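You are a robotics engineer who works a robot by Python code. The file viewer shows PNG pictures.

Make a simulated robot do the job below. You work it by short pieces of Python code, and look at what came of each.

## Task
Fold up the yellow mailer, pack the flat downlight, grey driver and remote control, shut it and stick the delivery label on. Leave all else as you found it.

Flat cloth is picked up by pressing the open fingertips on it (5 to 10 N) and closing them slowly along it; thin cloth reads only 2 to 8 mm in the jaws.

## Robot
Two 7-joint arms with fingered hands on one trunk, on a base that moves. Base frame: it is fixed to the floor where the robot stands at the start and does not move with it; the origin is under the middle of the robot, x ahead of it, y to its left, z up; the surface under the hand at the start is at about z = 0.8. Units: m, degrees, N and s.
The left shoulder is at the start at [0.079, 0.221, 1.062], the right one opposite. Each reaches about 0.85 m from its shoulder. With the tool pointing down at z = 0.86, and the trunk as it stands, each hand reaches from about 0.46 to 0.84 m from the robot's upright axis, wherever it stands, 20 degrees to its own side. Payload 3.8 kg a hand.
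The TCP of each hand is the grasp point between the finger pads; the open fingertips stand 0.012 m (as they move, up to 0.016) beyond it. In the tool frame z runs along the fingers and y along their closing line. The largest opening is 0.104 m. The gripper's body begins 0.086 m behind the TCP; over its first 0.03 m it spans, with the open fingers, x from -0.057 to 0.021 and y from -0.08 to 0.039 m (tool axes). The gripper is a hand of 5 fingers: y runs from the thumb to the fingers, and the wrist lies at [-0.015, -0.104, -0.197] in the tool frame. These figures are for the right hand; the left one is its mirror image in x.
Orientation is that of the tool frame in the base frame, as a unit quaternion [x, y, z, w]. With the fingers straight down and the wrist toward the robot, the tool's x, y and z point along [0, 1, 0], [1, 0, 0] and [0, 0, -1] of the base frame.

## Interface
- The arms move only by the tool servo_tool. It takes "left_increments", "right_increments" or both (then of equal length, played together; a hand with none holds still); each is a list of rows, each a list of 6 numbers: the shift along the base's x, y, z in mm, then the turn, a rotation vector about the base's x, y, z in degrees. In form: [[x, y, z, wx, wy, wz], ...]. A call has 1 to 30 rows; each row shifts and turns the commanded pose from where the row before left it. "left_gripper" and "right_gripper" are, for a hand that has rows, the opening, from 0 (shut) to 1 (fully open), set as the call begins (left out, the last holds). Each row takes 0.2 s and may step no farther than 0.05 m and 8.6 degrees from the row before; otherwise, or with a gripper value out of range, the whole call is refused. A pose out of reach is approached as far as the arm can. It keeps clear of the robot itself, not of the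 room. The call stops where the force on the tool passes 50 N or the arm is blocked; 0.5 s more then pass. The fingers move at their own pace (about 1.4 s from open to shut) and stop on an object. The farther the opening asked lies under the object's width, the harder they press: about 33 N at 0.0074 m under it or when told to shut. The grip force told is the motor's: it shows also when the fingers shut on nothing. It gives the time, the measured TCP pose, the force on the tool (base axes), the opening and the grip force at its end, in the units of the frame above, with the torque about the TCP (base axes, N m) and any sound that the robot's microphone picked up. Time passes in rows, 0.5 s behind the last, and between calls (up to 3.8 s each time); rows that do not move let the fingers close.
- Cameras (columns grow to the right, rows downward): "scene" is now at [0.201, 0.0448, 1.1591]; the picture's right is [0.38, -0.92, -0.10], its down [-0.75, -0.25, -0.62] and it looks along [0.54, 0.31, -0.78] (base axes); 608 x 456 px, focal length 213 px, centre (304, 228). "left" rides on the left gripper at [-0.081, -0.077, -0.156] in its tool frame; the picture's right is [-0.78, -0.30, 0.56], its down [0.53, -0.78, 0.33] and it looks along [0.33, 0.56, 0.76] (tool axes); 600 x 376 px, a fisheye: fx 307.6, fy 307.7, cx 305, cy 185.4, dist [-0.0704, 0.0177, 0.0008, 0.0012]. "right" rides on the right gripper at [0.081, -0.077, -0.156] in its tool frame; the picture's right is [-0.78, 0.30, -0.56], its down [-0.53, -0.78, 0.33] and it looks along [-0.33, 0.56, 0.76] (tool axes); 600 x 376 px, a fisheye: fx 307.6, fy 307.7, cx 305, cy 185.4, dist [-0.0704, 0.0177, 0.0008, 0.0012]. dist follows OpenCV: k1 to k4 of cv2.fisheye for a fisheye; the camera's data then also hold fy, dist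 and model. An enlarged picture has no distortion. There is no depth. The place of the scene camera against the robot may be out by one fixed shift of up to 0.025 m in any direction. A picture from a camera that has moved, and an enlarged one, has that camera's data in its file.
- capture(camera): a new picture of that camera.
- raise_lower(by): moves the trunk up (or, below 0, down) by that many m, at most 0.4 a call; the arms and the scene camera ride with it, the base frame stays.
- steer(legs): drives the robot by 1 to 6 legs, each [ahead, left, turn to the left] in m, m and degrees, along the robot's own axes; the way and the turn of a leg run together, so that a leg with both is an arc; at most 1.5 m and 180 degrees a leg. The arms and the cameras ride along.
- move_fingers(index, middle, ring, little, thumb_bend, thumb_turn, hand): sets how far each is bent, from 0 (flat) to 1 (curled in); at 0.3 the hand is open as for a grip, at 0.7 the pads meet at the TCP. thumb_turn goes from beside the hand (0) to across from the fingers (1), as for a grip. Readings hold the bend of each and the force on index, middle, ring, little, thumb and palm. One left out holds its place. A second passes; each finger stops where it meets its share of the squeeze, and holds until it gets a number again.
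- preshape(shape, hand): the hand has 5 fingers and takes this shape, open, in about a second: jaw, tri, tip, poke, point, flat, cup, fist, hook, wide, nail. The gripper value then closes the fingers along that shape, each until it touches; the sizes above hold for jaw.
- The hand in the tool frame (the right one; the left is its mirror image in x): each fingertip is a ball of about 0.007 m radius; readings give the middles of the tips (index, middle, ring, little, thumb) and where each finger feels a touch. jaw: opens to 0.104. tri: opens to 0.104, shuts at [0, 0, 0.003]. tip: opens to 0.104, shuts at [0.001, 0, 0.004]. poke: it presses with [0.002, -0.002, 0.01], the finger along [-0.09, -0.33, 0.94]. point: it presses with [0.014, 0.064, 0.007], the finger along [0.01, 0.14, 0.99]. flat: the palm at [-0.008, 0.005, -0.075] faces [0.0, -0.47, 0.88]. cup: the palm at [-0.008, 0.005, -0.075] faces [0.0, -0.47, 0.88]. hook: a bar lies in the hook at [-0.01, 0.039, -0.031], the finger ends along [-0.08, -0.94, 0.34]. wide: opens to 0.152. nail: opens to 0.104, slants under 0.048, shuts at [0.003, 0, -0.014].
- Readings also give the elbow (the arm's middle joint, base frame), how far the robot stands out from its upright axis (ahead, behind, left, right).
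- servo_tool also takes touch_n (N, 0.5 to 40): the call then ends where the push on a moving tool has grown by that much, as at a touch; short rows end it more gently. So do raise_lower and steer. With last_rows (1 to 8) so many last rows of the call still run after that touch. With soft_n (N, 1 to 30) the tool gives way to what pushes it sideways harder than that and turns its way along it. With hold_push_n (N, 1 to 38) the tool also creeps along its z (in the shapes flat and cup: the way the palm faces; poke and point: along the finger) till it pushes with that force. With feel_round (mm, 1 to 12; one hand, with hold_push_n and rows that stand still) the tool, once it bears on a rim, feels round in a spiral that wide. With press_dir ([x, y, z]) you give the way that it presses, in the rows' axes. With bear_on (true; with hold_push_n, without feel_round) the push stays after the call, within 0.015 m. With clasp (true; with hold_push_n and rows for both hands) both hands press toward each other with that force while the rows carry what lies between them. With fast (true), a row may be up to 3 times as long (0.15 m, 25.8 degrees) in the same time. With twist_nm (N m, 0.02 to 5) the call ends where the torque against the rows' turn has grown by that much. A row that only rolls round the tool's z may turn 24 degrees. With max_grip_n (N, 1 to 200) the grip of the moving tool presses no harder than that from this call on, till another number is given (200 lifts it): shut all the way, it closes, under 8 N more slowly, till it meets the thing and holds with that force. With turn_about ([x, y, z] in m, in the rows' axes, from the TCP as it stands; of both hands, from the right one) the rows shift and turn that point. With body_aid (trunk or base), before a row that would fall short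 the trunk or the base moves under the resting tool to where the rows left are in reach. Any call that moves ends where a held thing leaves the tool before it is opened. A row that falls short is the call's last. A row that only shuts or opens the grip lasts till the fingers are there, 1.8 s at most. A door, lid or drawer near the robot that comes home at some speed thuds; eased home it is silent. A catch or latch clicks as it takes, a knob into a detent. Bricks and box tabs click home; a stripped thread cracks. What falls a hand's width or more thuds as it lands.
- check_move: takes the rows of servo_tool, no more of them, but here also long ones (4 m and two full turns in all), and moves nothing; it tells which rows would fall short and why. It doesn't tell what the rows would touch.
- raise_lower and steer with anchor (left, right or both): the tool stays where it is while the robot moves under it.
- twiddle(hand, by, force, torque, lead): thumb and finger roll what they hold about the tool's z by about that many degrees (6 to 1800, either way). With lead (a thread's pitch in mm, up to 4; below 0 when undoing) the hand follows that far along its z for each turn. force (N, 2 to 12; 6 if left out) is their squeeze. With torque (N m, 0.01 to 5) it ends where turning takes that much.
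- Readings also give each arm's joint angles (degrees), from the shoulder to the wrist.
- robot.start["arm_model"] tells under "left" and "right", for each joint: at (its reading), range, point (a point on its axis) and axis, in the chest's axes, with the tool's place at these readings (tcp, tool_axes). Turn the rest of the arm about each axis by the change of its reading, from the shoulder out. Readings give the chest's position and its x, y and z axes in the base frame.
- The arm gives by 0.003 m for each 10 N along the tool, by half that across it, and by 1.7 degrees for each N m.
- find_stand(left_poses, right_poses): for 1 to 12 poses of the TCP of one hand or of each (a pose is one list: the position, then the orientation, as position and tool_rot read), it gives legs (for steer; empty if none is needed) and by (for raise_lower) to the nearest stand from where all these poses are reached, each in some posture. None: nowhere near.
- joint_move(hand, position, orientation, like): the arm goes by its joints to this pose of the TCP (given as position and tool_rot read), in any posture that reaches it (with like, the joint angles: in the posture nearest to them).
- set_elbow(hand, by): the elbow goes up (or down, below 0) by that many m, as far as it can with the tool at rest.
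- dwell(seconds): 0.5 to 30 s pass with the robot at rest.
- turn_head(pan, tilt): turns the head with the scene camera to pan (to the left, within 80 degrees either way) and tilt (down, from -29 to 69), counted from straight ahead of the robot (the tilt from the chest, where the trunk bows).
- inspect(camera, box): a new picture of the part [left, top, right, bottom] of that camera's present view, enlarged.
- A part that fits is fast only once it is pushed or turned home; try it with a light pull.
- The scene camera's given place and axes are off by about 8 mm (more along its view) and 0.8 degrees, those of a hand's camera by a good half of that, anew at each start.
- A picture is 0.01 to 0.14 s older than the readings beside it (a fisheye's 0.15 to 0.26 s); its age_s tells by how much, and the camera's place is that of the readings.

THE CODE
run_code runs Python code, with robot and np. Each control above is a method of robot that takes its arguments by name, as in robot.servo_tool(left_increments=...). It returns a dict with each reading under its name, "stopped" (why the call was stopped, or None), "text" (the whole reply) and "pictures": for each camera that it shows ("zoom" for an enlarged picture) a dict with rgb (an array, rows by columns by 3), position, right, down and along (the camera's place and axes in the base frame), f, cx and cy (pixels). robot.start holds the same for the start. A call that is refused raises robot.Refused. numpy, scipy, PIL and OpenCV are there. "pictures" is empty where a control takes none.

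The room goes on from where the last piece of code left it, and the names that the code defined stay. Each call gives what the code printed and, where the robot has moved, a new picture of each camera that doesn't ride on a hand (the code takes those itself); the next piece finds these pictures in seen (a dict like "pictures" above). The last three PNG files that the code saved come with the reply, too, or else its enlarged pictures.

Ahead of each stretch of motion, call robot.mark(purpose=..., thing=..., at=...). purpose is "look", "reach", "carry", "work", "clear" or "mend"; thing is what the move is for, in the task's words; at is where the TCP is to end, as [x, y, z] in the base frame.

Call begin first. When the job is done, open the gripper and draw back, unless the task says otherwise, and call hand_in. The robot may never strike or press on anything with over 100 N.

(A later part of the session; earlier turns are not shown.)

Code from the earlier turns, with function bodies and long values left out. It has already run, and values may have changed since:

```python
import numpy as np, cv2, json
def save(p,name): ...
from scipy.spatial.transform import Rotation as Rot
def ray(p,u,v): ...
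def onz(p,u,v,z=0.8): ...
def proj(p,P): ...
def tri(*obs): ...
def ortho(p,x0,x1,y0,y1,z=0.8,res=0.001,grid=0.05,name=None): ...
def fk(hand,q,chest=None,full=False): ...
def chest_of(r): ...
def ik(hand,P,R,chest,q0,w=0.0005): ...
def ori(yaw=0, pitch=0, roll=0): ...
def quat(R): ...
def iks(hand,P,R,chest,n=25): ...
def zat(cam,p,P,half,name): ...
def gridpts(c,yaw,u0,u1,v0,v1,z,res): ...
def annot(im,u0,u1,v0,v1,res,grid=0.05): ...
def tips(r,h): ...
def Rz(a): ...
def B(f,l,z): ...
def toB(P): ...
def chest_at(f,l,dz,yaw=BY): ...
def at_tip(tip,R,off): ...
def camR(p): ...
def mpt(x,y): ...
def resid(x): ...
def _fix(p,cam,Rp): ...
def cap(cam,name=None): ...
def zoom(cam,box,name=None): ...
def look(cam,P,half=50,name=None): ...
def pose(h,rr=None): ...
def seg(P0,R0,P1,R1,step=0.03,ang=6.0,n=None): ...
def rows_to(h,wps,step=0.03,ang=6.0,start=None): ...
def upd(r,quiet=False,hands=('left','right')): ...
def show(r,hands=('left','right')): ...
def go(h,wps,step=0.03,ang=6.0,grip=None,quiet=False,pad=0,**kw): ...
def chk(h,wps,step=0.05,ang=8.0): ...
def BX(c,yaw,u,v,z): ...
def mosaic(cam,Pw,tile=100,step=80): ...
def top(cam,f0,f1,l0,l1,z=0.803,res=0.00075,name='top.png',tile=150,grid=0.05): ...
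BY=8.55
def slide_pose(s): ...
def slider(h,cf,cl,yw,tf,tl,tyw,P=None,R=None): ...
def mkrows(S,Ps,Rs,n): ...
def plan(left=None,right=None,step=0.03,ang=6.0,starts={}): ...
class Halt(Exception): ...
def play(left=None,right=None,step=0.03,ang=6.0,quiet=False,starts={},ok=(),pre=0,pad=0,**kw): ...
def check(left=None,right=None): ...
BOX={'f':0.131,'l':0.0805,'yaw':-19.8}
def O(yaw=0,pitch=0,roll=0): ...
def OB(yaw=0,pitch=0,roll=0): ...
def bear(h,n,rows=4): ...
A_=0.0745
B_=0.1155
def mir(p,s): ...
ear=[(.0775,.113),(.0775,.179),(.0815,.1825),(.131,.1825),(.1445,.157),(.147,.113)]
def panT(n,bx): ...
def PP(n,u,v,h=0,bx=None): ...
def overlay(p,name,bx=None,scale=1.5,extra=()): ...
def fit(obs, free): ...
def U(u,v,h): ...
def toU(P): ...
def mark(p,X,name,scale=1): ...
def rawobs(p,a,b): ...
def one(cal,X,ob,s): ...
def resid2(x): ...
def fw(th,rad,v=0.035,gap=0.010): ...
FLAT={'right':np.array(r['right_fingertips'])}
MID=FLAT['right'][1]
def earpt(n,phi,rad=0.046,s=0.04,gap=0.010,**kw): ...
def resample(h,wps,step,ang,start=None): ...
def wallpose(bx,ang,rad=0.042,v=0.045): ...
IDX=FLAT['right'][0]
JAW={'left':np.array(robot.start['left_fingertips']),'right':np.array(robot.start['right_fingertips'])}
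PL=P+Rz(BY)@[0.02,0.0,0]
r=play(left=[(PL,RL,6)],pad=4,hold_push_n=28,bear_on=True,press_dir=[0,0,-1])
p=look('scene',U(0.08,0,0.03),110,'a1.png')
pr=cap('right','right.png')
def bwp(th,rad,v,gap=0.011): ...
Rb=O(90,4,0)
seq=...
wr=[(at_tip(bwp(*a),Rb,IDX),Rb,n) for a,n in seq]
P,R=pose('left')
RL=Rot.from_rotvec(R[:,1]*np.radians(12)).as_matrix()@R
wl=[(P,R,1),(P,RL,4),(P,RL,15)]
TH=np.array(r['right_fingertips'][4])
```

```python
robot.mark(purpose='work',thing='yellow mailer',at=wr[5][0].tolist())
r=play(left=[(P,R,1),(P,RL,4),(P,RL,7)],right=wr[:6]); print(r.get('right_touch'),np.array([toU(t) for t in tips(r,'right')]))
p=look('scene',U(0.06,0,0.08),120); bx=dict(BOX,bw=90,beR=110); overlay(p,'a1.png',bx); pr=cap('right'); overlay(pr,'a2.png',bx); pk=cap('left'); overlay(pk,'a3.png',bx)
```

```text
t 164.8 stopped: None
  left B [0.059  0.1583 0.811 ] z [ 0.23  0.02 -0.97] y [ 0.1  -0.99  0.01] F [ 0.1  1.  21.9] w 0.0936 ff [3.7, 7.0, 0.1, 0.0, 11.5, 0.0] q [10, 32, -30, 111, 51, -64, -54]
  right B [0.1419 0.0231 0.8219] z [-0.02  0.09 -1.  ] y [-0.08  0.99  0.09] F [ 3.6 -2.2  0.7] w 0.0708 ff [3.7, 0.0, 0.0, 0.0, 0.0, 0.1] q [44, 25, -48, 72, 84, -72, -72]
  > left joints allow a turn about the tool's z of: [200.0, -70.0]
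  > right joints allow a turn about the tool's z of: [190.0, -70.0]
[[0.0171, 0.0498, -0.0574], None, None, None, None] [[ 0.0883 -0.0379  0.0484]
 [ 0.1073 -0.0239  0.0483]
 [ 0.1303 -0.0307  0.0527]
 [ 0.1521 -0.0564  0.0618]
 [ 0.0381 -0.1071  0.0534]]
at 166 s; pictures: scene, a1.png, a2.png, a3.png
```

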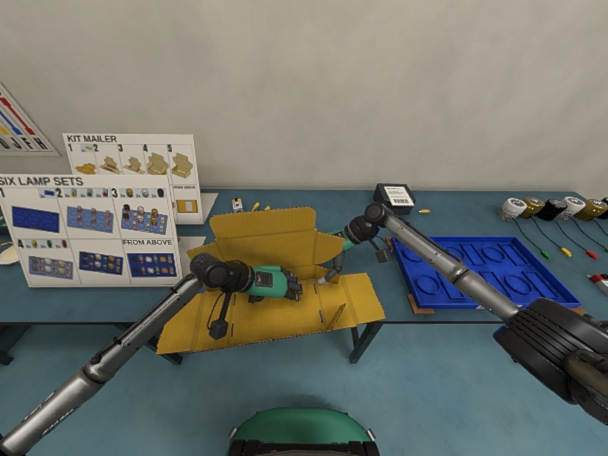

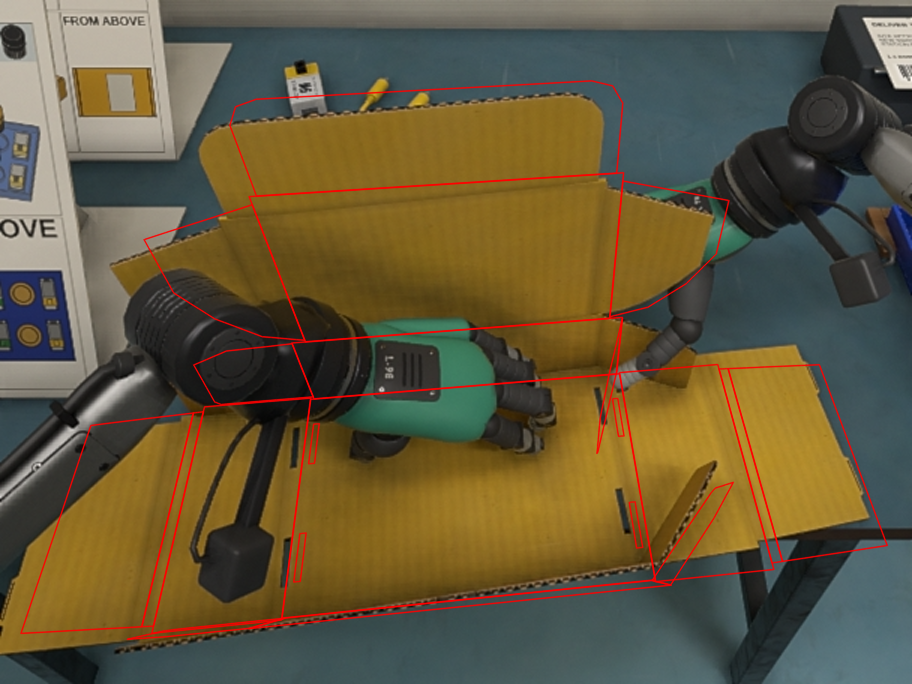

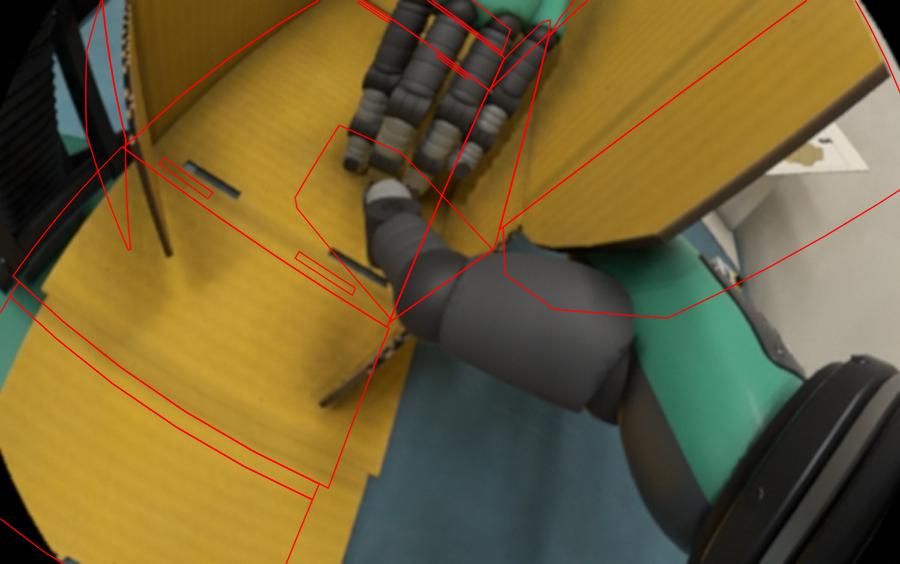

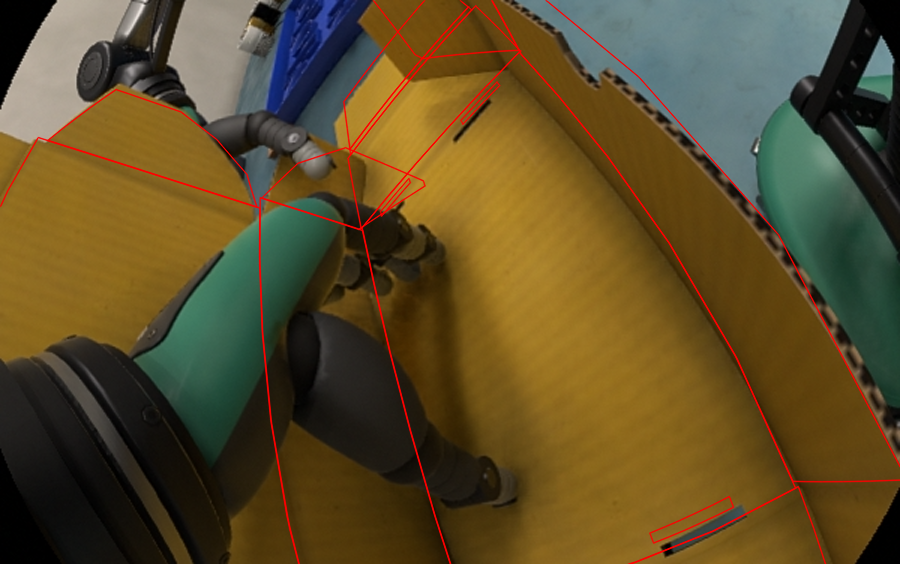

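```python
p=look('scene',U(0.04,0,0.06),120,'a1.png'); pr=cap('right','right.png')
pcard=top('scene',-0.1,0.3,0.25,0.55,z=0.802,tile=120,res=0.0008);
```

```text
at 171 s; pictures: a1.png, right.png, top.png
```

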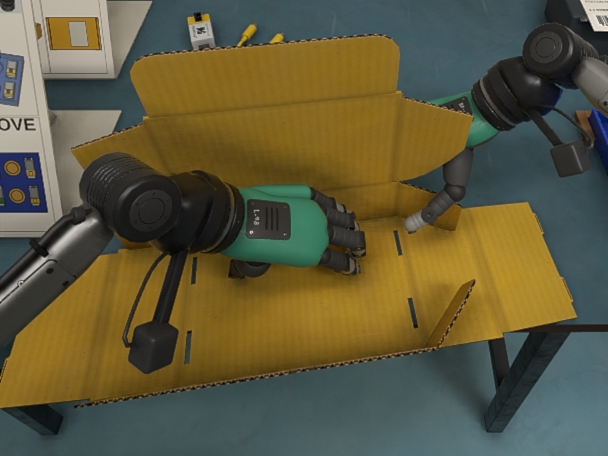

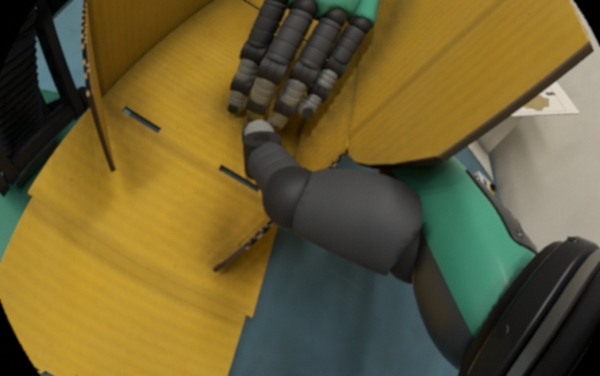

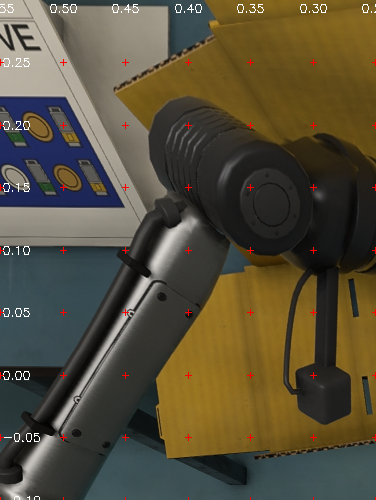

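```python
BOX.update(bw=90,beR=23,yaw=8,l=0.155)
fit([(p,'base',.039,-.109,398,243),(p,'base',-.039,-.109,413,312.5),(p,'base',-.039,.109,188,348),(p,'dfL',.263,.17,71,149),(p,'dfR',.263,-.17,472,114),(p,'lid',.2927,-.104,402,92),(p,'lid',.2927,.104,143,118),(p,'iwR',.068,-.27,527,202),(p,'iwR',-.068,-.27,578,318),(p,'feL',-.131,.1825,74,406),(p,'feR',-.131,-.1825,475,281),(p,'beR',.131,-.1825,462,208),(p,'beR',.0815,-.1825,457,230),
(pr,'swR',.0755,-.192,253,316),(pr,'base',.039,-.109,239,178),(pr,'base',-.039,-.109,142,120),(pr,'beR',.131,-.1825,214,270)],['f','l','yaw','bw','lid','fw','feR','beR','dfR'])
print(np.array([toU(t) for t in tips(r,'left')]),np.array([toU(t) for t in tips(r,'right')]))
```

```text
{'f': 0.0384, 'l': 0.1516, 'yaw': 7.8, 'bw': 102.9, 'lid': -13.2, 'fw': 68.8, 'feR': 46.5, 'beR': 21.3, 'dfR': 6.5} res mm [ 1.1  0.9  3.   2.5  0.1  2.   2.2  0.9  2.   1.3  0.7  4.   4.4  4.1  2.8  2.  10.4]
[[ 0.0139 -0.054   0.0035]
 [ 0.0303 -0.0603  0.0068]
 [ 0.0457 -0.0559  0.0134]
 [ 0.0565 -0.0546  0.0374]
 [ 0.0251  0.061   0.0065]] [[ 0.0815 -0.0505  0.0484]
 [ 0.1011 -0.0376  0.0483]
 [ 0.1238 -0.0456  0.0527]
 [ 0.1442 -0.0725  0.0618]
 [ 0.0277 -0.117   0.0534]]
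at 171 s; pictures: none, as the robot has not moved
```

```python
def rigid(h,piv,dyaw,df,dl):
    P,R=pose(h); D=Rz(dyaw); return piv+D@(P-piv)+Rz(BY)@np.array([df,dl,0]), D@R
piv=U(0.025,0.061,0)
tl=rigid('left',piv,-7.5,0.004,-0.03); tr=rigid('right',piv,-7.5,0.004,-0.03)
check([tl],[tr])
robot.mark(purpose='carry',thing='yellow mailer',at=tl[0].tolist())
r=play(left=[(*tl,7)],right=[(*tr,7)])
p=look('scene',U(0.04,0,0.06),120,'a1.png'); pr=cap('right','right.png')
```

```text
every row is in reach
t 174.6 stopped: None
  left B [0.0531 0.1302 0.8144] z [ 0.22 -0.04 -0.97] y [-0.03 -1.    0.03] F [-4.   8.2 27.1] w 0.0918 ff [22.4, 0.1, 0.0, 0.0, 4.9, 0.1] q [14, 30, -34, 108, 56, -66, -60]
  right B [ 0.1193 -0.0142  0.8234] z [ 0.    0.09 -1.  ] y [0.05 0.99 0.09] F [4.9 2.4 0.1] w 0.0716 ff [4.5, 0.1, 0.0, 0.0, 0.0, 0.1] q [37, 34, -45, 84, 84, -68, -65]
  > left joints allow a turn about the tool's z of: [190.0, -70.0]
  > right joints allow a turn about the tool's z of: [170.0, -120.0]
at 176 s; pictures: scene, a1.png, right.png
```

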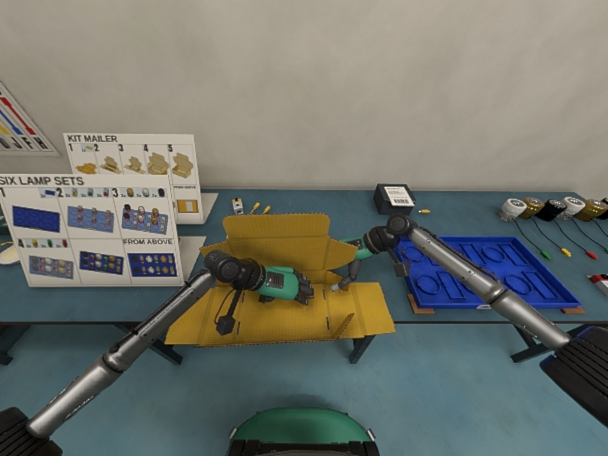

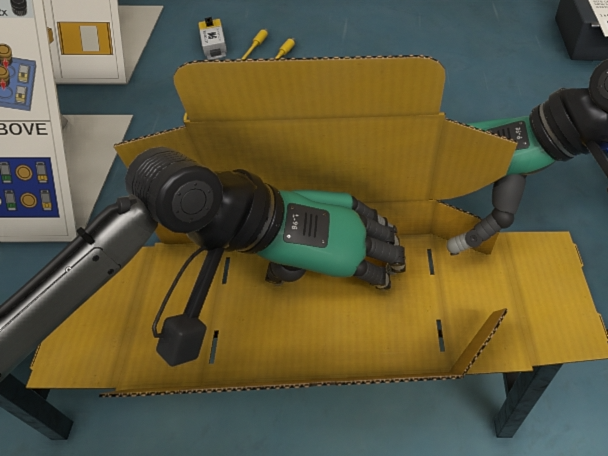

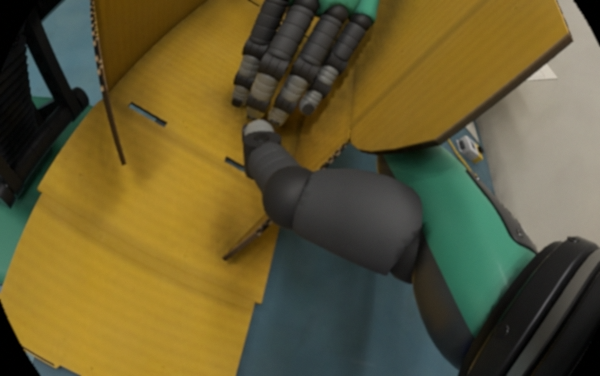

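```python
BOX.update(yaw=2,l=0.135,f=0.033)
fit([(p,'base',.039,-.109,430.5,262),(p,'base',-.039,-.109,440.5,336),(p,'base',-.039,.109,214.5,347),(p,'base',.039,.109,226.5,270),(p,'dfL',.263,.17,114,146),(p,'dfR',.263,-.17,517,143),(p,'lid',.2927,-.104,446,114),(p,'lid',.2927,.104,183,121),(p,'iwR',.068,-.27,570,232),(p,'iwR',-.068,-.27,611,360),(p,'iwL',-.068,.27,26,388),(p,'feL',-.131,.1825,100,395),(p,'feR',-.131,-.1825,506,310),(p,'beR',.0815,-.1825,492,254),
(pr,'swR',.0755,-.192,263,303),(pr,'base',-.039,-.109,147,114),(pr,'beR',.131,-.1825,223,259)],['f','l','yaw','bw','lid','fw','feR','beR','dfR'])
print(np.array([toU(t) for t in tips(r,'left')]),np.array([toU(t) for t in tips(r,'right')]))
overlay(p,'a1.png')
```

```text
{'f': 0.0311, 'l': 0.1342, 'yaw': 2.0, 'bw': 107.8, 'lid': -20.1, 'fw': 69.5, 'feR': 46.9, 'beR': 20.0, 'dfR': 7.1} res mm [ 0.4  0.9  1.4  1.1  3.1  0.8  3.2  3.7  1.3  1.5  4.7  0.2  0.2  3.7  5.4  2.3 10.3]
[[ 0.0138 -0.0546  0.0066]
 [ 0.0297 -0.065   0.0127]
 [ 0.0446 -0.0649  0.0179]
 [ 0.0558 -0.0634  0.0417]
 [ 0.024   0.0542  0.0076]] [[ 0.0823 -0.0593  0.0506]
 [ 0.1023 -0.0481  0.0501]
 [ 0.1246 -0.0569  0.0547]
 [ 0.1441 -0.0845  0.0639]
 [ 0.0262 -0.1251  0.0545]]
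at 176 s; pictures: a1.png
```

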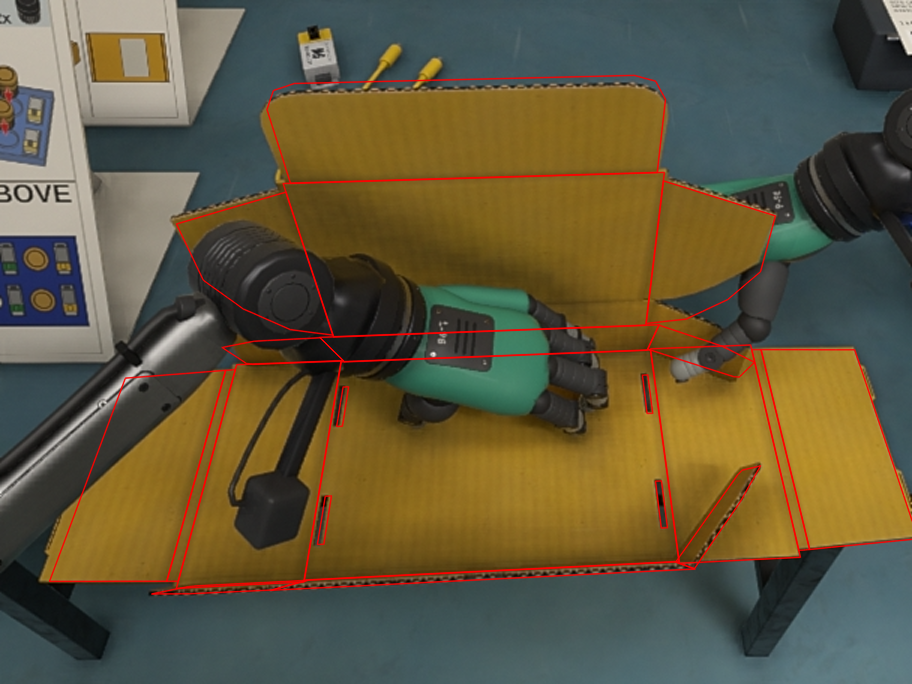

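```python
BOX.update(bw=94,lid=0,dfR=3)
Rb=pose('right')[1]; Rb2=O(88,2,0)
pts=[(U(0.084,-0.105,0.05),2),(U(0.088,-0.15,0.047),2)]
for bw_,e_,n in ((68,40,1),(58,58,2),(52,76,2),(50,95,2)):
    pts.append((earpt('beR',e_,rad=0.05,s=0.036,bw=bw_),n))
pts.append((U(0.052,-0.116,0.061),2)); pts.append((U(0.052,-0.116,0.061),1)); pts.append((U(0.04,-0.19,0.055),2))
wr=[(at_tip(t,Rb2,IDX),Rb2,n) for t,n in pts]
for w in wr: print(np.array([toU(w[0]+Rb2@x) for x in list(FLAT['right'][:2])+[TH]]).round(3).tolist())
check(None,[w[:2] for w in wr])
robot.mark(purpose='work',thing='yellow mailer',at=wr[-2][0].tolist())
r=play(right=wr); show(r,('left',))
p=look('scene',U(0.06,0,0.06),120,'a1.png'); pr=cap('right','right.png'); pk=cap('left','left.png')
```

```text
[[0.084, -0.105, 0.05], [0.107, -0.096, 0.046], [0.035, -0.176, 0.055]]
[[0.088, -0.15, 0.047], [0.111, -0.141, 0.043], [0.039, -0.221, 0.052]]
[[0.065, -0.158, 0.043], [0.089, -0.149, 0.038], [0.016, -0.228, 0.048]]
[[0.062, -0.148, 0.05], [0.085, -0.139, 0.046], [0.013, -0.219, 0.055]]
[[0.06, -0.135, 0.057], [0.084, -0.126, 0.052], [0.011, -0.205, 0.062]]
[[0.059, -0.119, 0.06], [0.082, -0.11, 0.056], [0.009, -0.189, 0.065]]
[[0.052, -0.116, 0.061], [0.075, -0.107, 0.057], [0.003, -0.187, 0.066]]
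[[0.052, -0.116, 0.061], [0.075, -0.107, 0.057], [0.003, -0.187, 0.066]]
[[0.04, -0.19, 0.055], [0.063, -0.181, 0.051], [-0.009, -0.261, 0.06]]
every row is in reach
t 182.1 stopped: None
  right B [ 0.0892 -0.1534  0.8301] z [-0.    0.03 -1.  ] y [-0.01  1.    0.03] F [-0.1  0.2  0.6] w 0.0699 ff [0.0, 0.0, 0.0, 0.1, 0.0, 0.0] q [31, 50, -38, 86, 94, -74, -78]
  > right joints allow a turn about the tool's z of: [170.0, -120.0]
t 182.1 stopped: None
  left B [0.0536 0.1287 0.8139] z [ 0.23 -0.03 -0.97] y [-0.03 -1.    0.03] F [-0.7  5.2 26.8] w 0.0907 ff [20.7, 0.1, 0.0, 0.1, 5.6, 0.0] q [14, 30, -34, 108, 55, -66, -60]
  > right joints allow a turn about the tool's z of: [170.0, -120.0]
at 183 s; pictures: scene, a1.png, right.png, left.png
```

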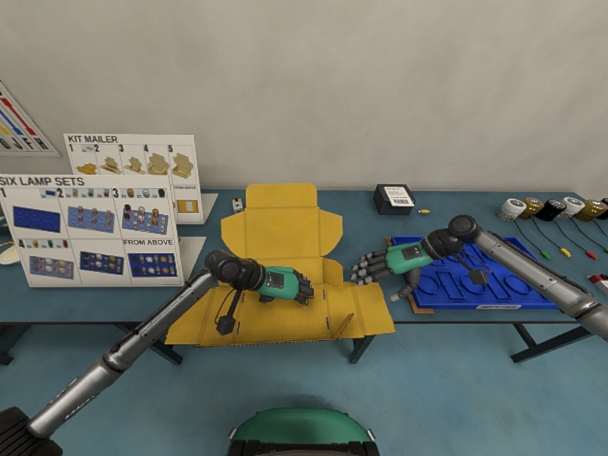

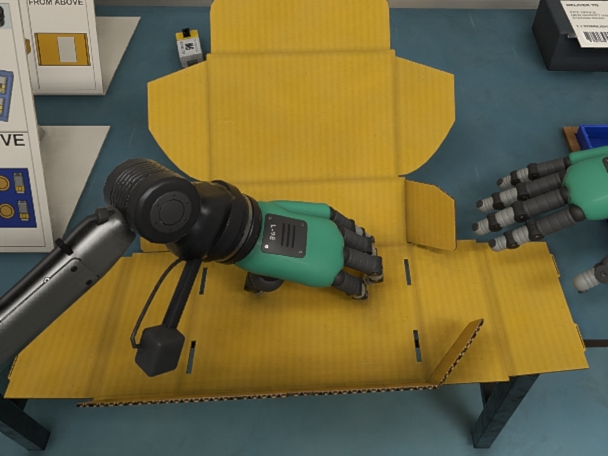

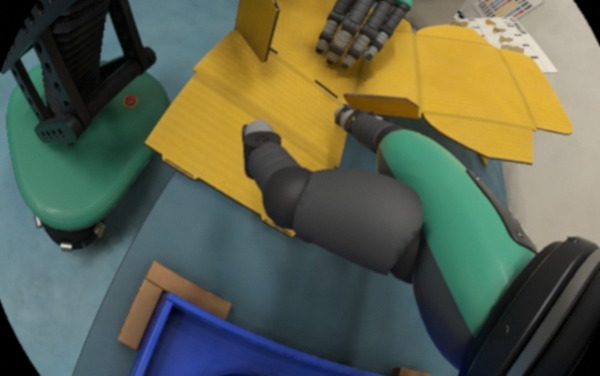

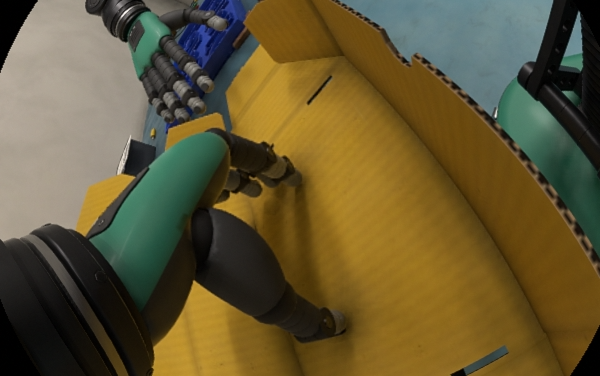

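```python
BOX.update(bw=45,beR=55)
fit([(p,'base',.039,-.109,407.5,272),(p,'base',-.039,-.109,417,346),(p,'base',-.039,.109,191,357),(p,'base',.039,.109,203,281),(p,'dfL',.263,.17,148,84),(p,'dfR',.263,-.17,454,74),(p,'lid',.2927,-.104,394,49),(p,'lid',.2927,.104,206,54),(p,'bw',.148,-.113,406,176),(p,'iwR',-.068,-.27,589,368),(p,'feL',-.131,.1825,77,406),(p,'feR',-.131,-.1825,483,320),(p,'beR',.0815,-.1825,455,248),(p,'beR',.131,-.1825,455,200),
(pr,'base',.039,-.109,326,88),(pr,'beR',.0815,-.1825,346,95),(pr,'dfR',.263,-.17,532,163),(pr,'iwR',-.068,-.27,146,143)],['f','l','yaw','bw','lid','fw','feR','beR','dfR'])
overlay(p,'a1.png'); overlay(pr,'a2.png')
print([toB(PP('iwR',-.069,v)).round(3) for v in (-.2,-.23,-.27)])
for n in ('feR','beR'):
    su=-1 if n[0]=='f' else 1
    print(n,[toU(PP(n,su*a,-b)).round(3).tolist() for a,b in ear])
```

```text
{'f': 0.0315, 'l': 0.1344, 'yaw': 2.2, 'bw': 45.7, 'lid': 1.6, 'fw': 69.2, 'feR': 46.4, 'beR': 51.2, 'dfR': 9.1} res mm [0.6 1.2 1.5 1.4 1.2 0.8 1.2 1.1 2.3 1.7 0.3 0.  0.6 0.8 2.3 0.3 0.9 1.2]
[array([-0.03 , -0.068,  0.803]), array([-0.029, -0.098,  0.803]), array([-0.027, -0.138,  0.803])]
feR [[-0.076, -0.113, 0.003], [-0.031, -0.159, 0.02], [-0.03, -0.161, 0.024], [-0.048, -0.161, 0.071], [-0.07, -0.143, 0.077], [-0.1, -0.113, 0.068]]
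beR [[0.077, -0.113, 0.002], [0.04, -0.154, 0.038], [0.041, -0.157, 0.043], [0.075, -0.157, 0.078], [0.099, -0.141, 0.074], [0.125, -0.113, 0.052]]
at 183 s; pictures: a1.png, a2.png
```

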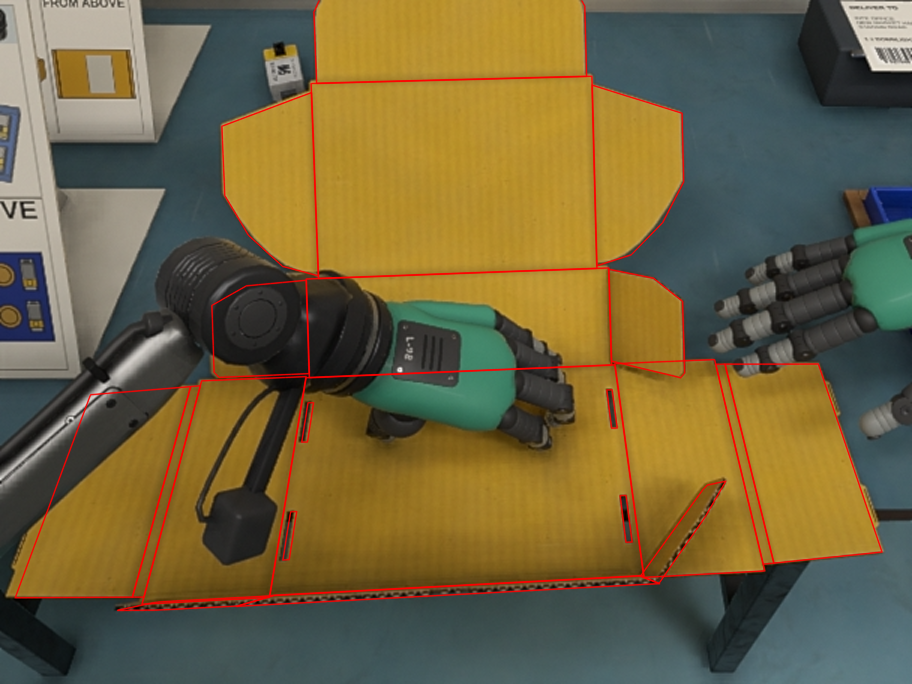

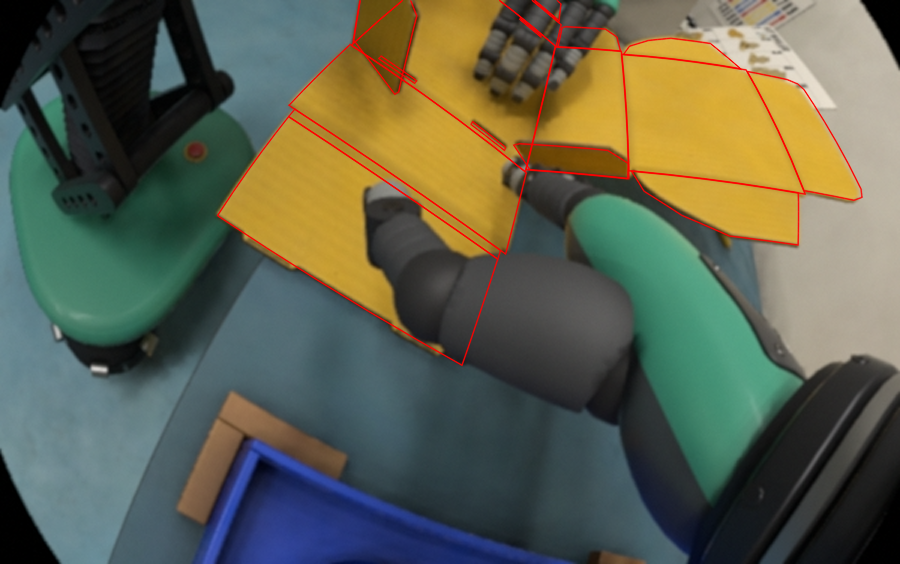

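```python
Ra=O(35,0,0)
def swp(phi,rad,u,s=-1,gap=0.010):
    a=np.radians(phi); return U(u,s*(B_+rad*np.cos(a)+gap*np.sin(a)),rad*np.sin(a)-gap*np.cos(a))
tA=[(U(0.02,-0.215,0.052),O(80,0)),(U(-0.075,-0.22,0.04),O(50,0)),(B(-0.056,-0.085,0.81),Ra),(B(-0.048,-0.085,0.772),Ra),(B(-0.019,-0.085,0.765),Ra)]
wr=[(at_tip(t,R_,MID),R_) for t,R_ in tA]
print(np.array([toB(wr[-1][0]+Ra@x) for x in FLAT['right']]).round(3))
P,R=pose('left'); RL=O(-90,1.5,6); PL=U(0.016,-0.034,0.010)
print(np.array([toU(PL+RL@t) for t in JAW['left']]).round(3))
wl=[(P+[0,0,0.02],R),(PL+[0,0,0.02],RL),(PL+[0,0,0.012],RL)]
tB=[(B(-0.019,-0.085,0.80),Ra),(B(-0.015,-0.085,0.822),O(42,0)),(swp(25,.12,-0.025),O(58,0)),(swp(42,.125,-0.005),O(75,0)),(swp(60,.13,0.005),O(86,0)),(swp(78,.133,0.01),O(88,0)),(swp(95,.135,0.01),O(88,0)),(U(0.01,-0.092,0.131),O(88,0)),(U(0.01,-0.074,0.122),O(88,0))]
wr2=[(at_tip(t,R_,MID),R_) for t,R_ in tB]
check(wl,wr); check([(PL,RL),(PL,RL,30)],wr+wr2)
```

```text
[[-0.04  -0.072  0.77 ]
 [-0.019 -0.085  0.765]
 [-0.012 -0.106  0.77 ]
 [-0.016 -0.138  0.781]
 [-0.101 -0.067  0.793]]
[[ 0.01  -0.092  0.008]
 [ 0.027 -0.092  0.009]
 [ 0.044 -0.094  0.014]
 [ 0.057 -0.09   0.035]
 [ 0.016  0.025  0.006]]
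every row is in reach
every row is in reach
at 186 s; pictures: scene
```

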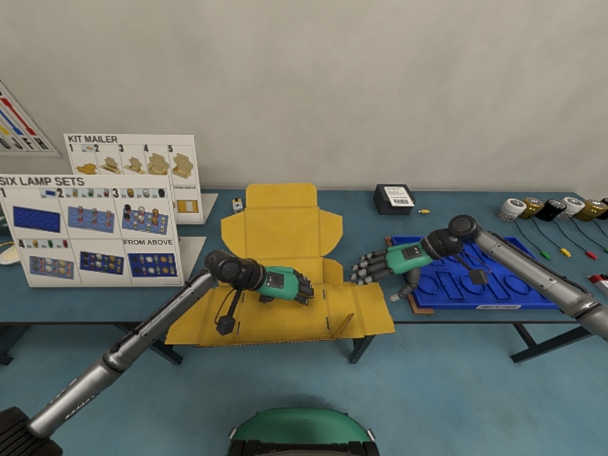

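```python
robot.mark(purpose='reach',thing='yellow mailer',at=wr[-1][0].tolist())
r=play(left=wl,right=wr,step=0.03,ang=7,left_gripper=1.0)
r=upd(robot.servo_tool(left_increments=[[0.]*6]*6,hold_push_n=24,bear_on=True,press_dir=[0,0,-1]))
print(np.array([toU(t) for t in tips(r,'left')]).round(3),np.array([toB(t) for t in tips(r,'right')]).round(3))
p=look('scene',U(0.03,-0.03,0.04),120); overlay(p,'a1.png'); pr=cap('right'); overlay(pr,'a2.png')
```

```text
t 188.9 stopped: None
  left B [0.0479 0.1013 0.8126] z [ 0.1  -0.   -0.99] y [ 0.03 -1.    0.01] F [-1.2  1.1  3.9] w 0.1015 ff [0.2, 4.2, 0.0, 0.0, 0.0, 0.0] q [17, 25, -36, 105, 53, -71, -51]
  right B [-0.1099 -0.142   0.7419] z [-0.01  0.   -1.  ] y [ 0.79  0.61 -0.01] F [-0.2 -1.   0.8] w 0.0707 ff [0.0, 0.0, 0.0, 0.0, 0.0, 0.1] q [25, 82, -86, 126, -11, -22, 66]
  > left joints allow a turn about the tool's z of: [170.0, -70.0]
  > right joints allow a turn about the tool's z of: [140.0, -10.0]
t 190.6 stopped: None
  left B [0.049  0.1017 0.8107] z [ 0.11 -0.03 -0.99] y [ 0.03 -1.    0.03] F [-4.9  5.7 24.9] w 0.1017 ff [0.1, 19.6, 0.0, 0.0, 6.1, 0.0] q [17, 25, -36, 104, 54, -70, -52]
  right B [-0.1107 -0.1405  0.744 ] z [-0.  0. -1.] y [ 0.8   0.61 -0.  ] F [ 0.4 -0.4 -0.3] w 0.0708 ff [0.0, 0.0, 0.1, 0.1, 0.1, 0.0] q [25, 82, -86, 126, -11, -22, 66]
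  > left joints allow a turn about the tool's z of: [160.0, -70.0]
[[ 0.01  -0.093  0.005]
 [ 0.027 -0.091  0.007]
 [ 0.043 -0.092  0.011]
 [ 0.056 -0.09   0.034]
 [ 0.017  0.026  0.004]] [[-0.042 -0.075  0.768]
 [-0.019 -0.083  0.764]
 [-0.011 -0.106  0.769]
 [-0.017 -0.138  0.781]
 [-0.127 -0.079  0.776]]
at 191 s; pictures: scene, a1.png, a2.png
```

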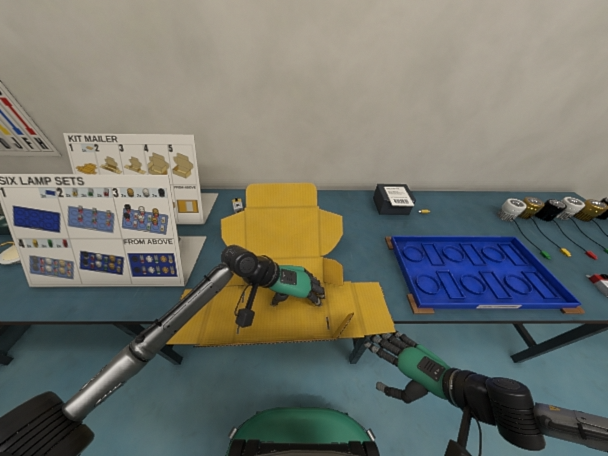

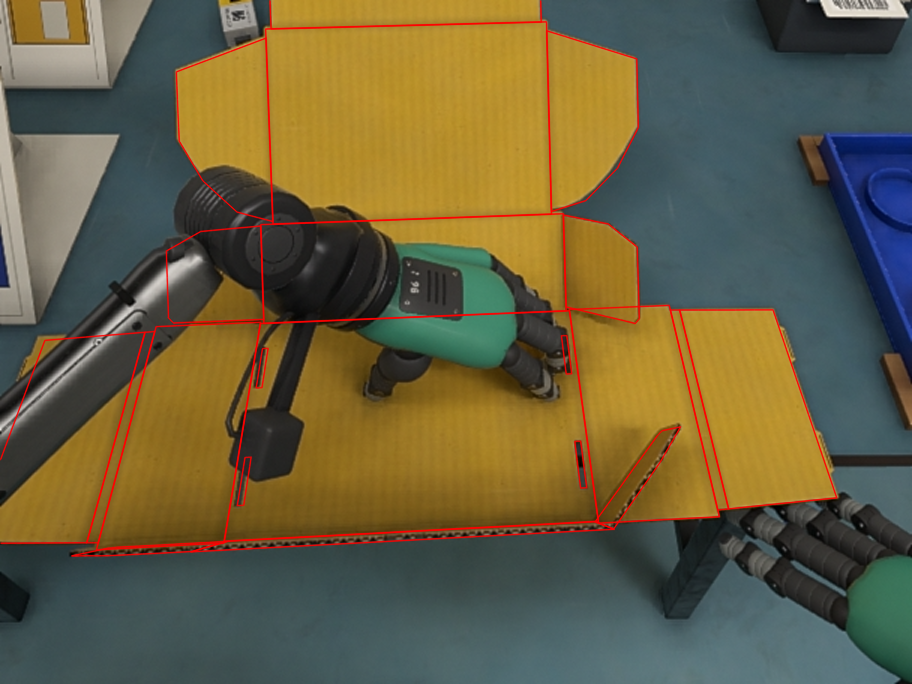

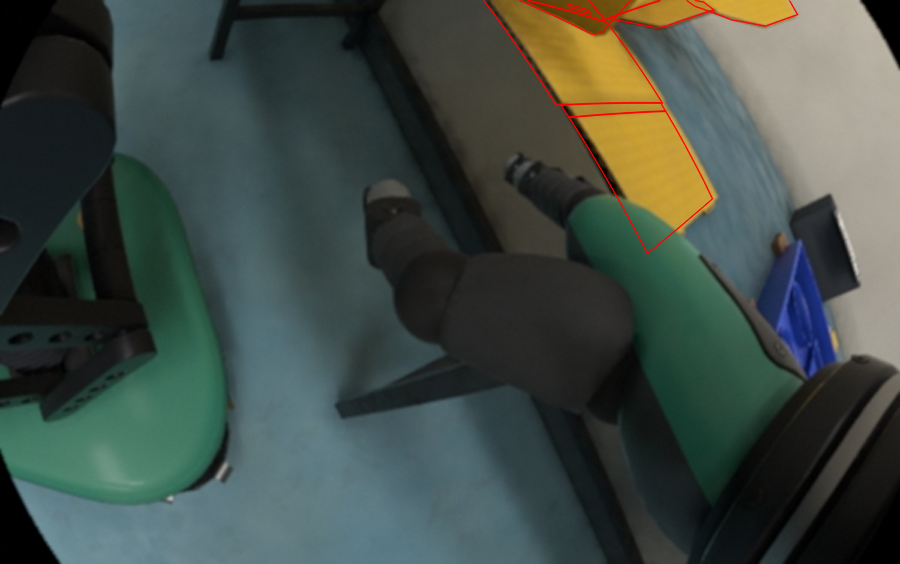

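```python
w=[(a,b,n) for (a,b),n in zip(wr2[:7],(3,2,3,3,3,3,3))]
robot.mark(purpose='work',thing='yellow mailer',at=w[-1][0].tolist())
r=play(right=w); show(r,('left',)); print(r.get('right_touch'),r.get('left_touch'),np.array([toU(t) for t in tips(r,'right')]).round(3))
bx=dict(BOX,swR=93,feR=92,beR=92)
p=look('scene',U(0.03,-0.05,0.06),90); overlay(p,'a1.png',bx); pr=cap('right'); overlay(pr,'a2.png',bx); pk=cap('left'); overlay(pk,'a3.png',bx)
```

```text
t 195.1 stopped: None
  right B [ 0.0338 -0.0838  0.9183] z [ 0. -0. -1.] y [-0.  1. -0.] F [-0.6 -1.5 -0.5] w 0.0698 ff [0.0, 1.4, 0.0, 0.0, 0.0, 0.0] q [53, 66, -65, 113, 101, -62, -56]
  > right joints allow a turn about the tool's z of: [180.0, -150.0]
t 195.1 stopped: None
  left B [0.0493 0.102  0.8108] z [ 0.11 -0.02 -0.99] y [ 0.03 -1.    0.03] F [-4.7  6.3 24.6] w 0.102 ff [0.1, 18.7, 0.0, 0.1, 6.4, 0.0] q [17, 25, -36, 104, 54, -70, -52]
  > right joints allow a turn about the tool's z of: [180.0, -150.0]
[None, [-0.0051, 0.1128, -0.0168], None, None, None] [None, [0.0061, 0.0618, 0.0101], None, None, [-0.0017, -0.0606, 0.0067]] [[-0.014 -0.124  0.136]
 [ 0.008 -0.113  0.133]
 [ 0.03  -0.119  0.14 ]
 [ 0.051 -0.143  0.151]
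 [-0.064 -0.192  0.147]]
at 195 s; pictures: scene, a1.png, a2.png, a3.png
```

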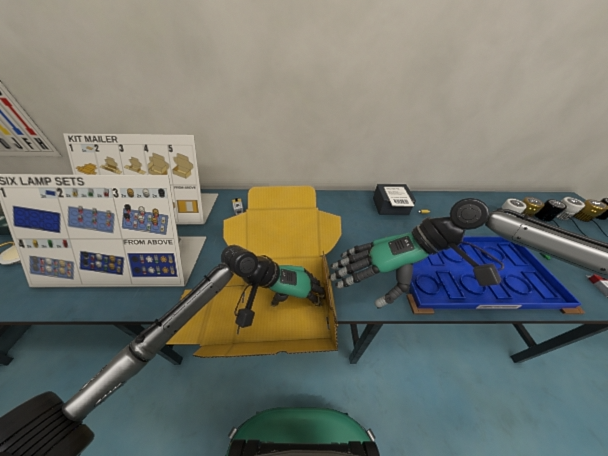

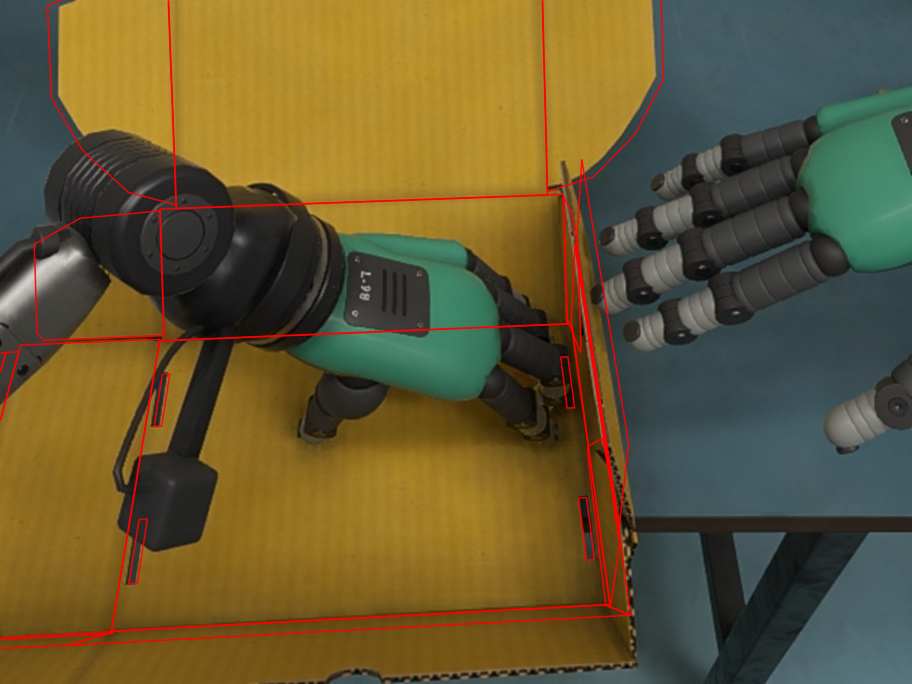

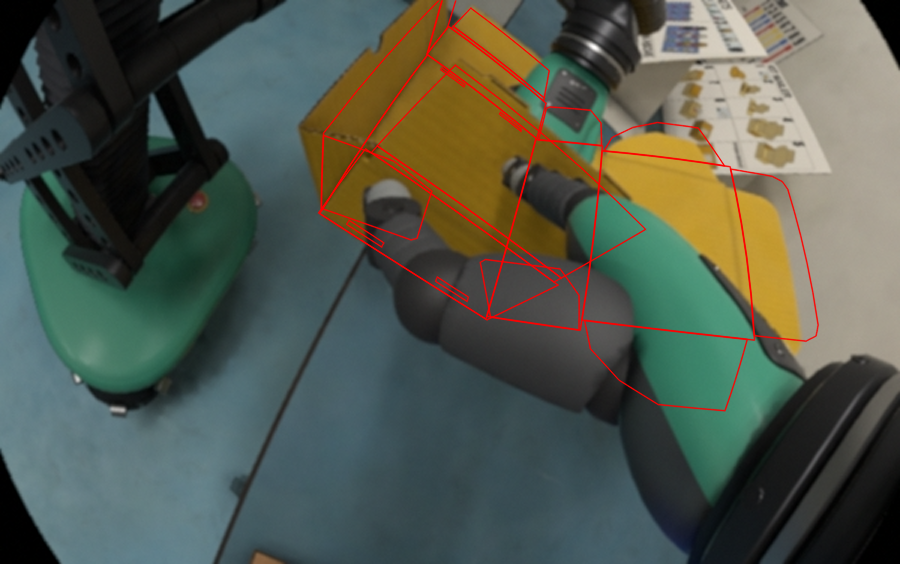

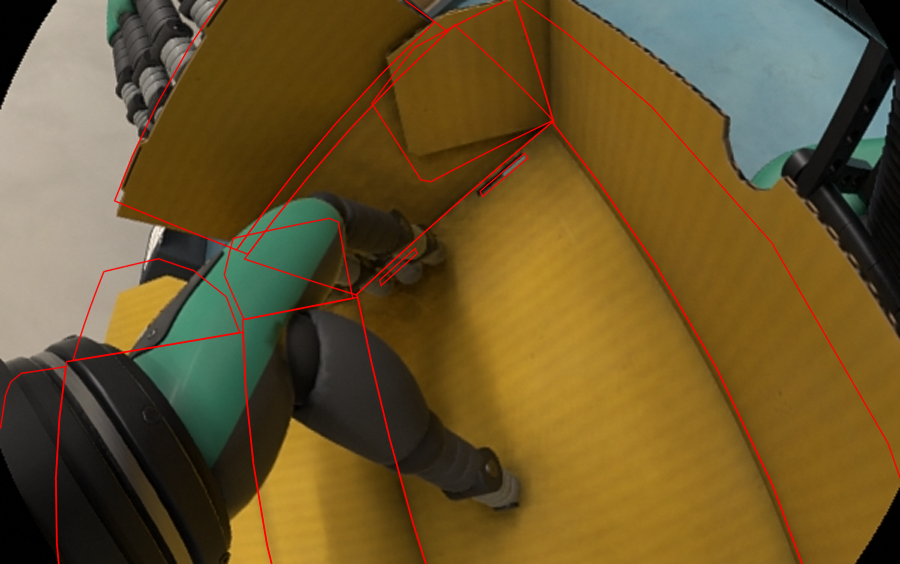

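```python
Rr=O(88,0)
P,R=pose('left'); RL=O(-88,1.5,4); PL=U(0.018,0.062,0.010)
wl=[(P,R,2),(P+[0,0,0.02],R,1),(PL+[0,0,0.02],RL,3),(PL+[0,0,0.012],RL,1)]
wr=[(at_tip(swp(70,.132,0.005),Rr,MID),Rr,2),(at_tip(swp(48,.13,0.003),Rr,MID),Rr,2),(at_tip(swp(48,.13,0.003),Rr,MID),Rr,3)]
tp=[(swp(70,.132,0.003),1),(swp(95,.135,0.003),2),(U(0.003,-0.058,0.122),2),(U(0.003,-0.024,0.096),2),(U(0.003,-0.028,0.079),2),(U(0.003,-0.04,0.069),2)]
wr2=[(at_tip(t,Rr,MID),Rr,n) for t,n in tp]
check([w[:2] for w in wl],[w[:2] for w in wr])
robot.mark(purpose='reach',thing='yellow mailer',at=PL.tolist())
r=play(left=wl,right=wr)
r=upd(robot.servo_tool(left_increments=[[0.]*6]*6,hold_push_n=22,bear_on=True,press_dir=[0,0,-1]))
check(None,[w[:2] for w in wr2])
bx=dict(BOX,swR=48,feR=65,beR=60)
p=look('scene',U(0.03,-0.03,0.05),110); overlay(p,'a1.png',bx); pk=cap('left'); overlay(pk,'a3.png',bx)
```

```text
every row is in reach
t 197.7 stopped: None
  left B [0.046  0.1972 0.8138] z [ 0.06 -0.   -1.  ] y [ 0.07 -1.    0.  ] F [ 1.3 -0.3  2.4] w 0.1018 ff [0.0, 2.7, 0.1, 0.0, 0.1, 0.1] q [12, 36, -27, 108, 65, -72, -57]
  right B [ 0.034  -0.1815  0.8726] z [-0. -0. -1.] y [-0.  1. -0.] F [-0.3 -0.1  0.5] w 0.0702 ff [0.0, 0.3, 0.0, 0.0, 0.0, 0.0] q [49, 74, -66, 104, 111, -60, -77]
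  > left joints allow a turn about the tool's z of: [160.0, -100.0]
  > right joints allow a turn about the tool's z of: [50.0, -130.0]
t 199.4 stopped: None
  left B [0.0466 0.1961 0.8119] z [ 0.07 -0.03 -1.  ] y [ 0.07 -1.    0.03] F [-1.3  5.  23. ] w 0.1019 ff [0.0, 19.0, 0.0, 0.0, 4.8, 0.0] q [11, 36, -26, 107, 66, -70, -59]
  right B [ 0.0322 -0.1814  0.8734] z [ 0. -0. -1.] y [-0.  1. -0.] F [ 0.6 -0.4 -0.2] w 0.0703 ff [0.1, 0.5, 0.1, 0.1, 0.1, 0.1] q [48, 74, -66, 104, 111, -60, -77]
  > left joints allow a turn about the tool's z of: [160.0, -90.0]
every row is in reach
at 199 s; pictures: scene, a1.png, a3.png
```

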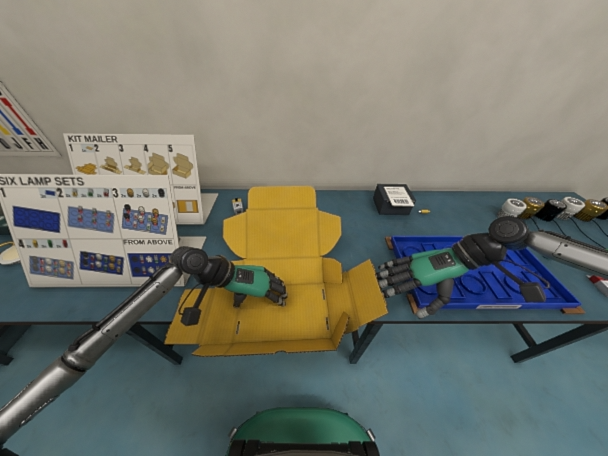

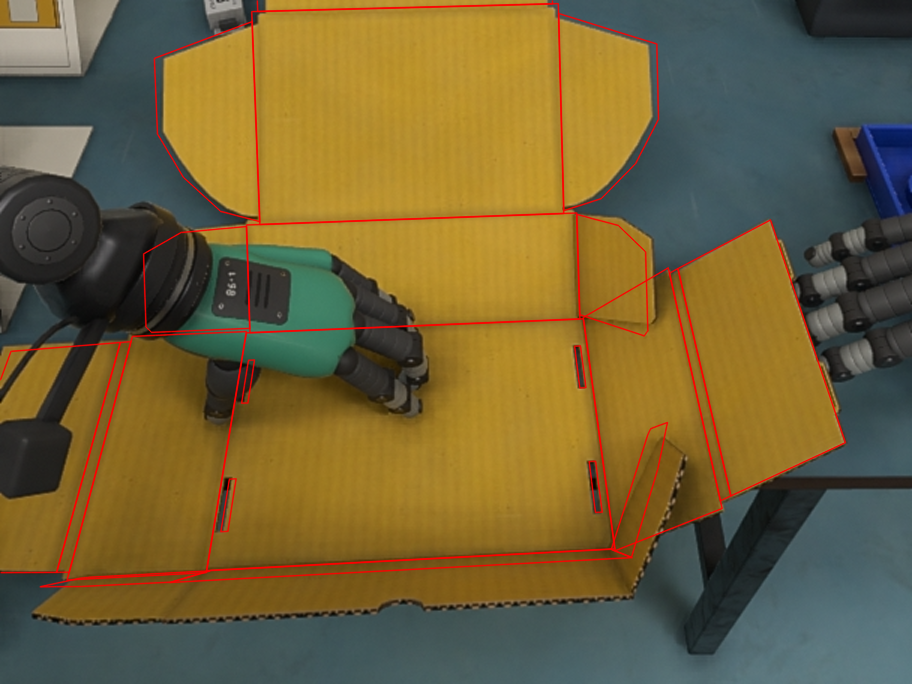

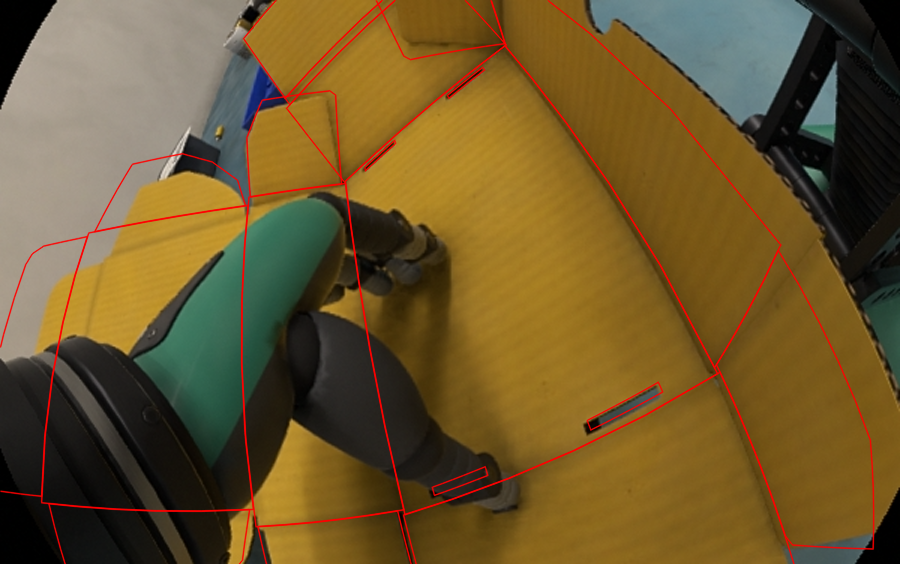

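```python
robot.mark(purpose='work',thing='yellow mailer',at=wr2[-1][0].tolist())
r=play(right=wr2[:5]); show(r,('left',)); print(r.get('right_touch'),np.array([toU(t) for t in tips(r,'right')]).round(3))
p=look('scene',U(0.02,-0.06,0.05),70,'a1.png'); pr=cap('right','right.png'); pk=cap('left'); pk=zoom('left',[160,0,420,200],'a3.png')
```

```text
t 201.9 stopped: None
  right B [0.0225 0.003  0.8655] z [-0.    0.02 -1.  ] y [-0.    1.    0.02] F [0.4 0.4 4.5] w 0.0709 ff [0.7, 2.8, 0.1, 0.0, 0.0, 0.0] q [52, 53, -72, 111, 88, -54, -46]
  > right joints allow a turn about the tool's z of: [130.0, -160.0]
t 201.9 stopped: None
  left B [0.046 0.197 0.812] z [ 0.07 -0.02 -1.  ] y [ 0.07 -1.    0.03] F [-2.2  5.7 21.6] w 0.1019 ff [0.0, 17.2, 0.0, 0.0, 4.3, 0.1] q [11, 36, -26, 107, 66, -70, -59]
  > right joints allow a turn about the tool's z of: [130.0, -160.0]
[[0.0114, 0.0961, -0.0171], [-0.0101, 0.1103, -0.019], None, None, None] [[-0.021 -0.037  0.087]
 [-0.    -0.022  0.088]
 [ 0.023 -0.032  0.089]
 [ 0.043 -0.057  0.1  ]
 [-0.072 -0.105  0.095]]
at 202 s; pictures: scene, a1.png, right.png, a3.png
```

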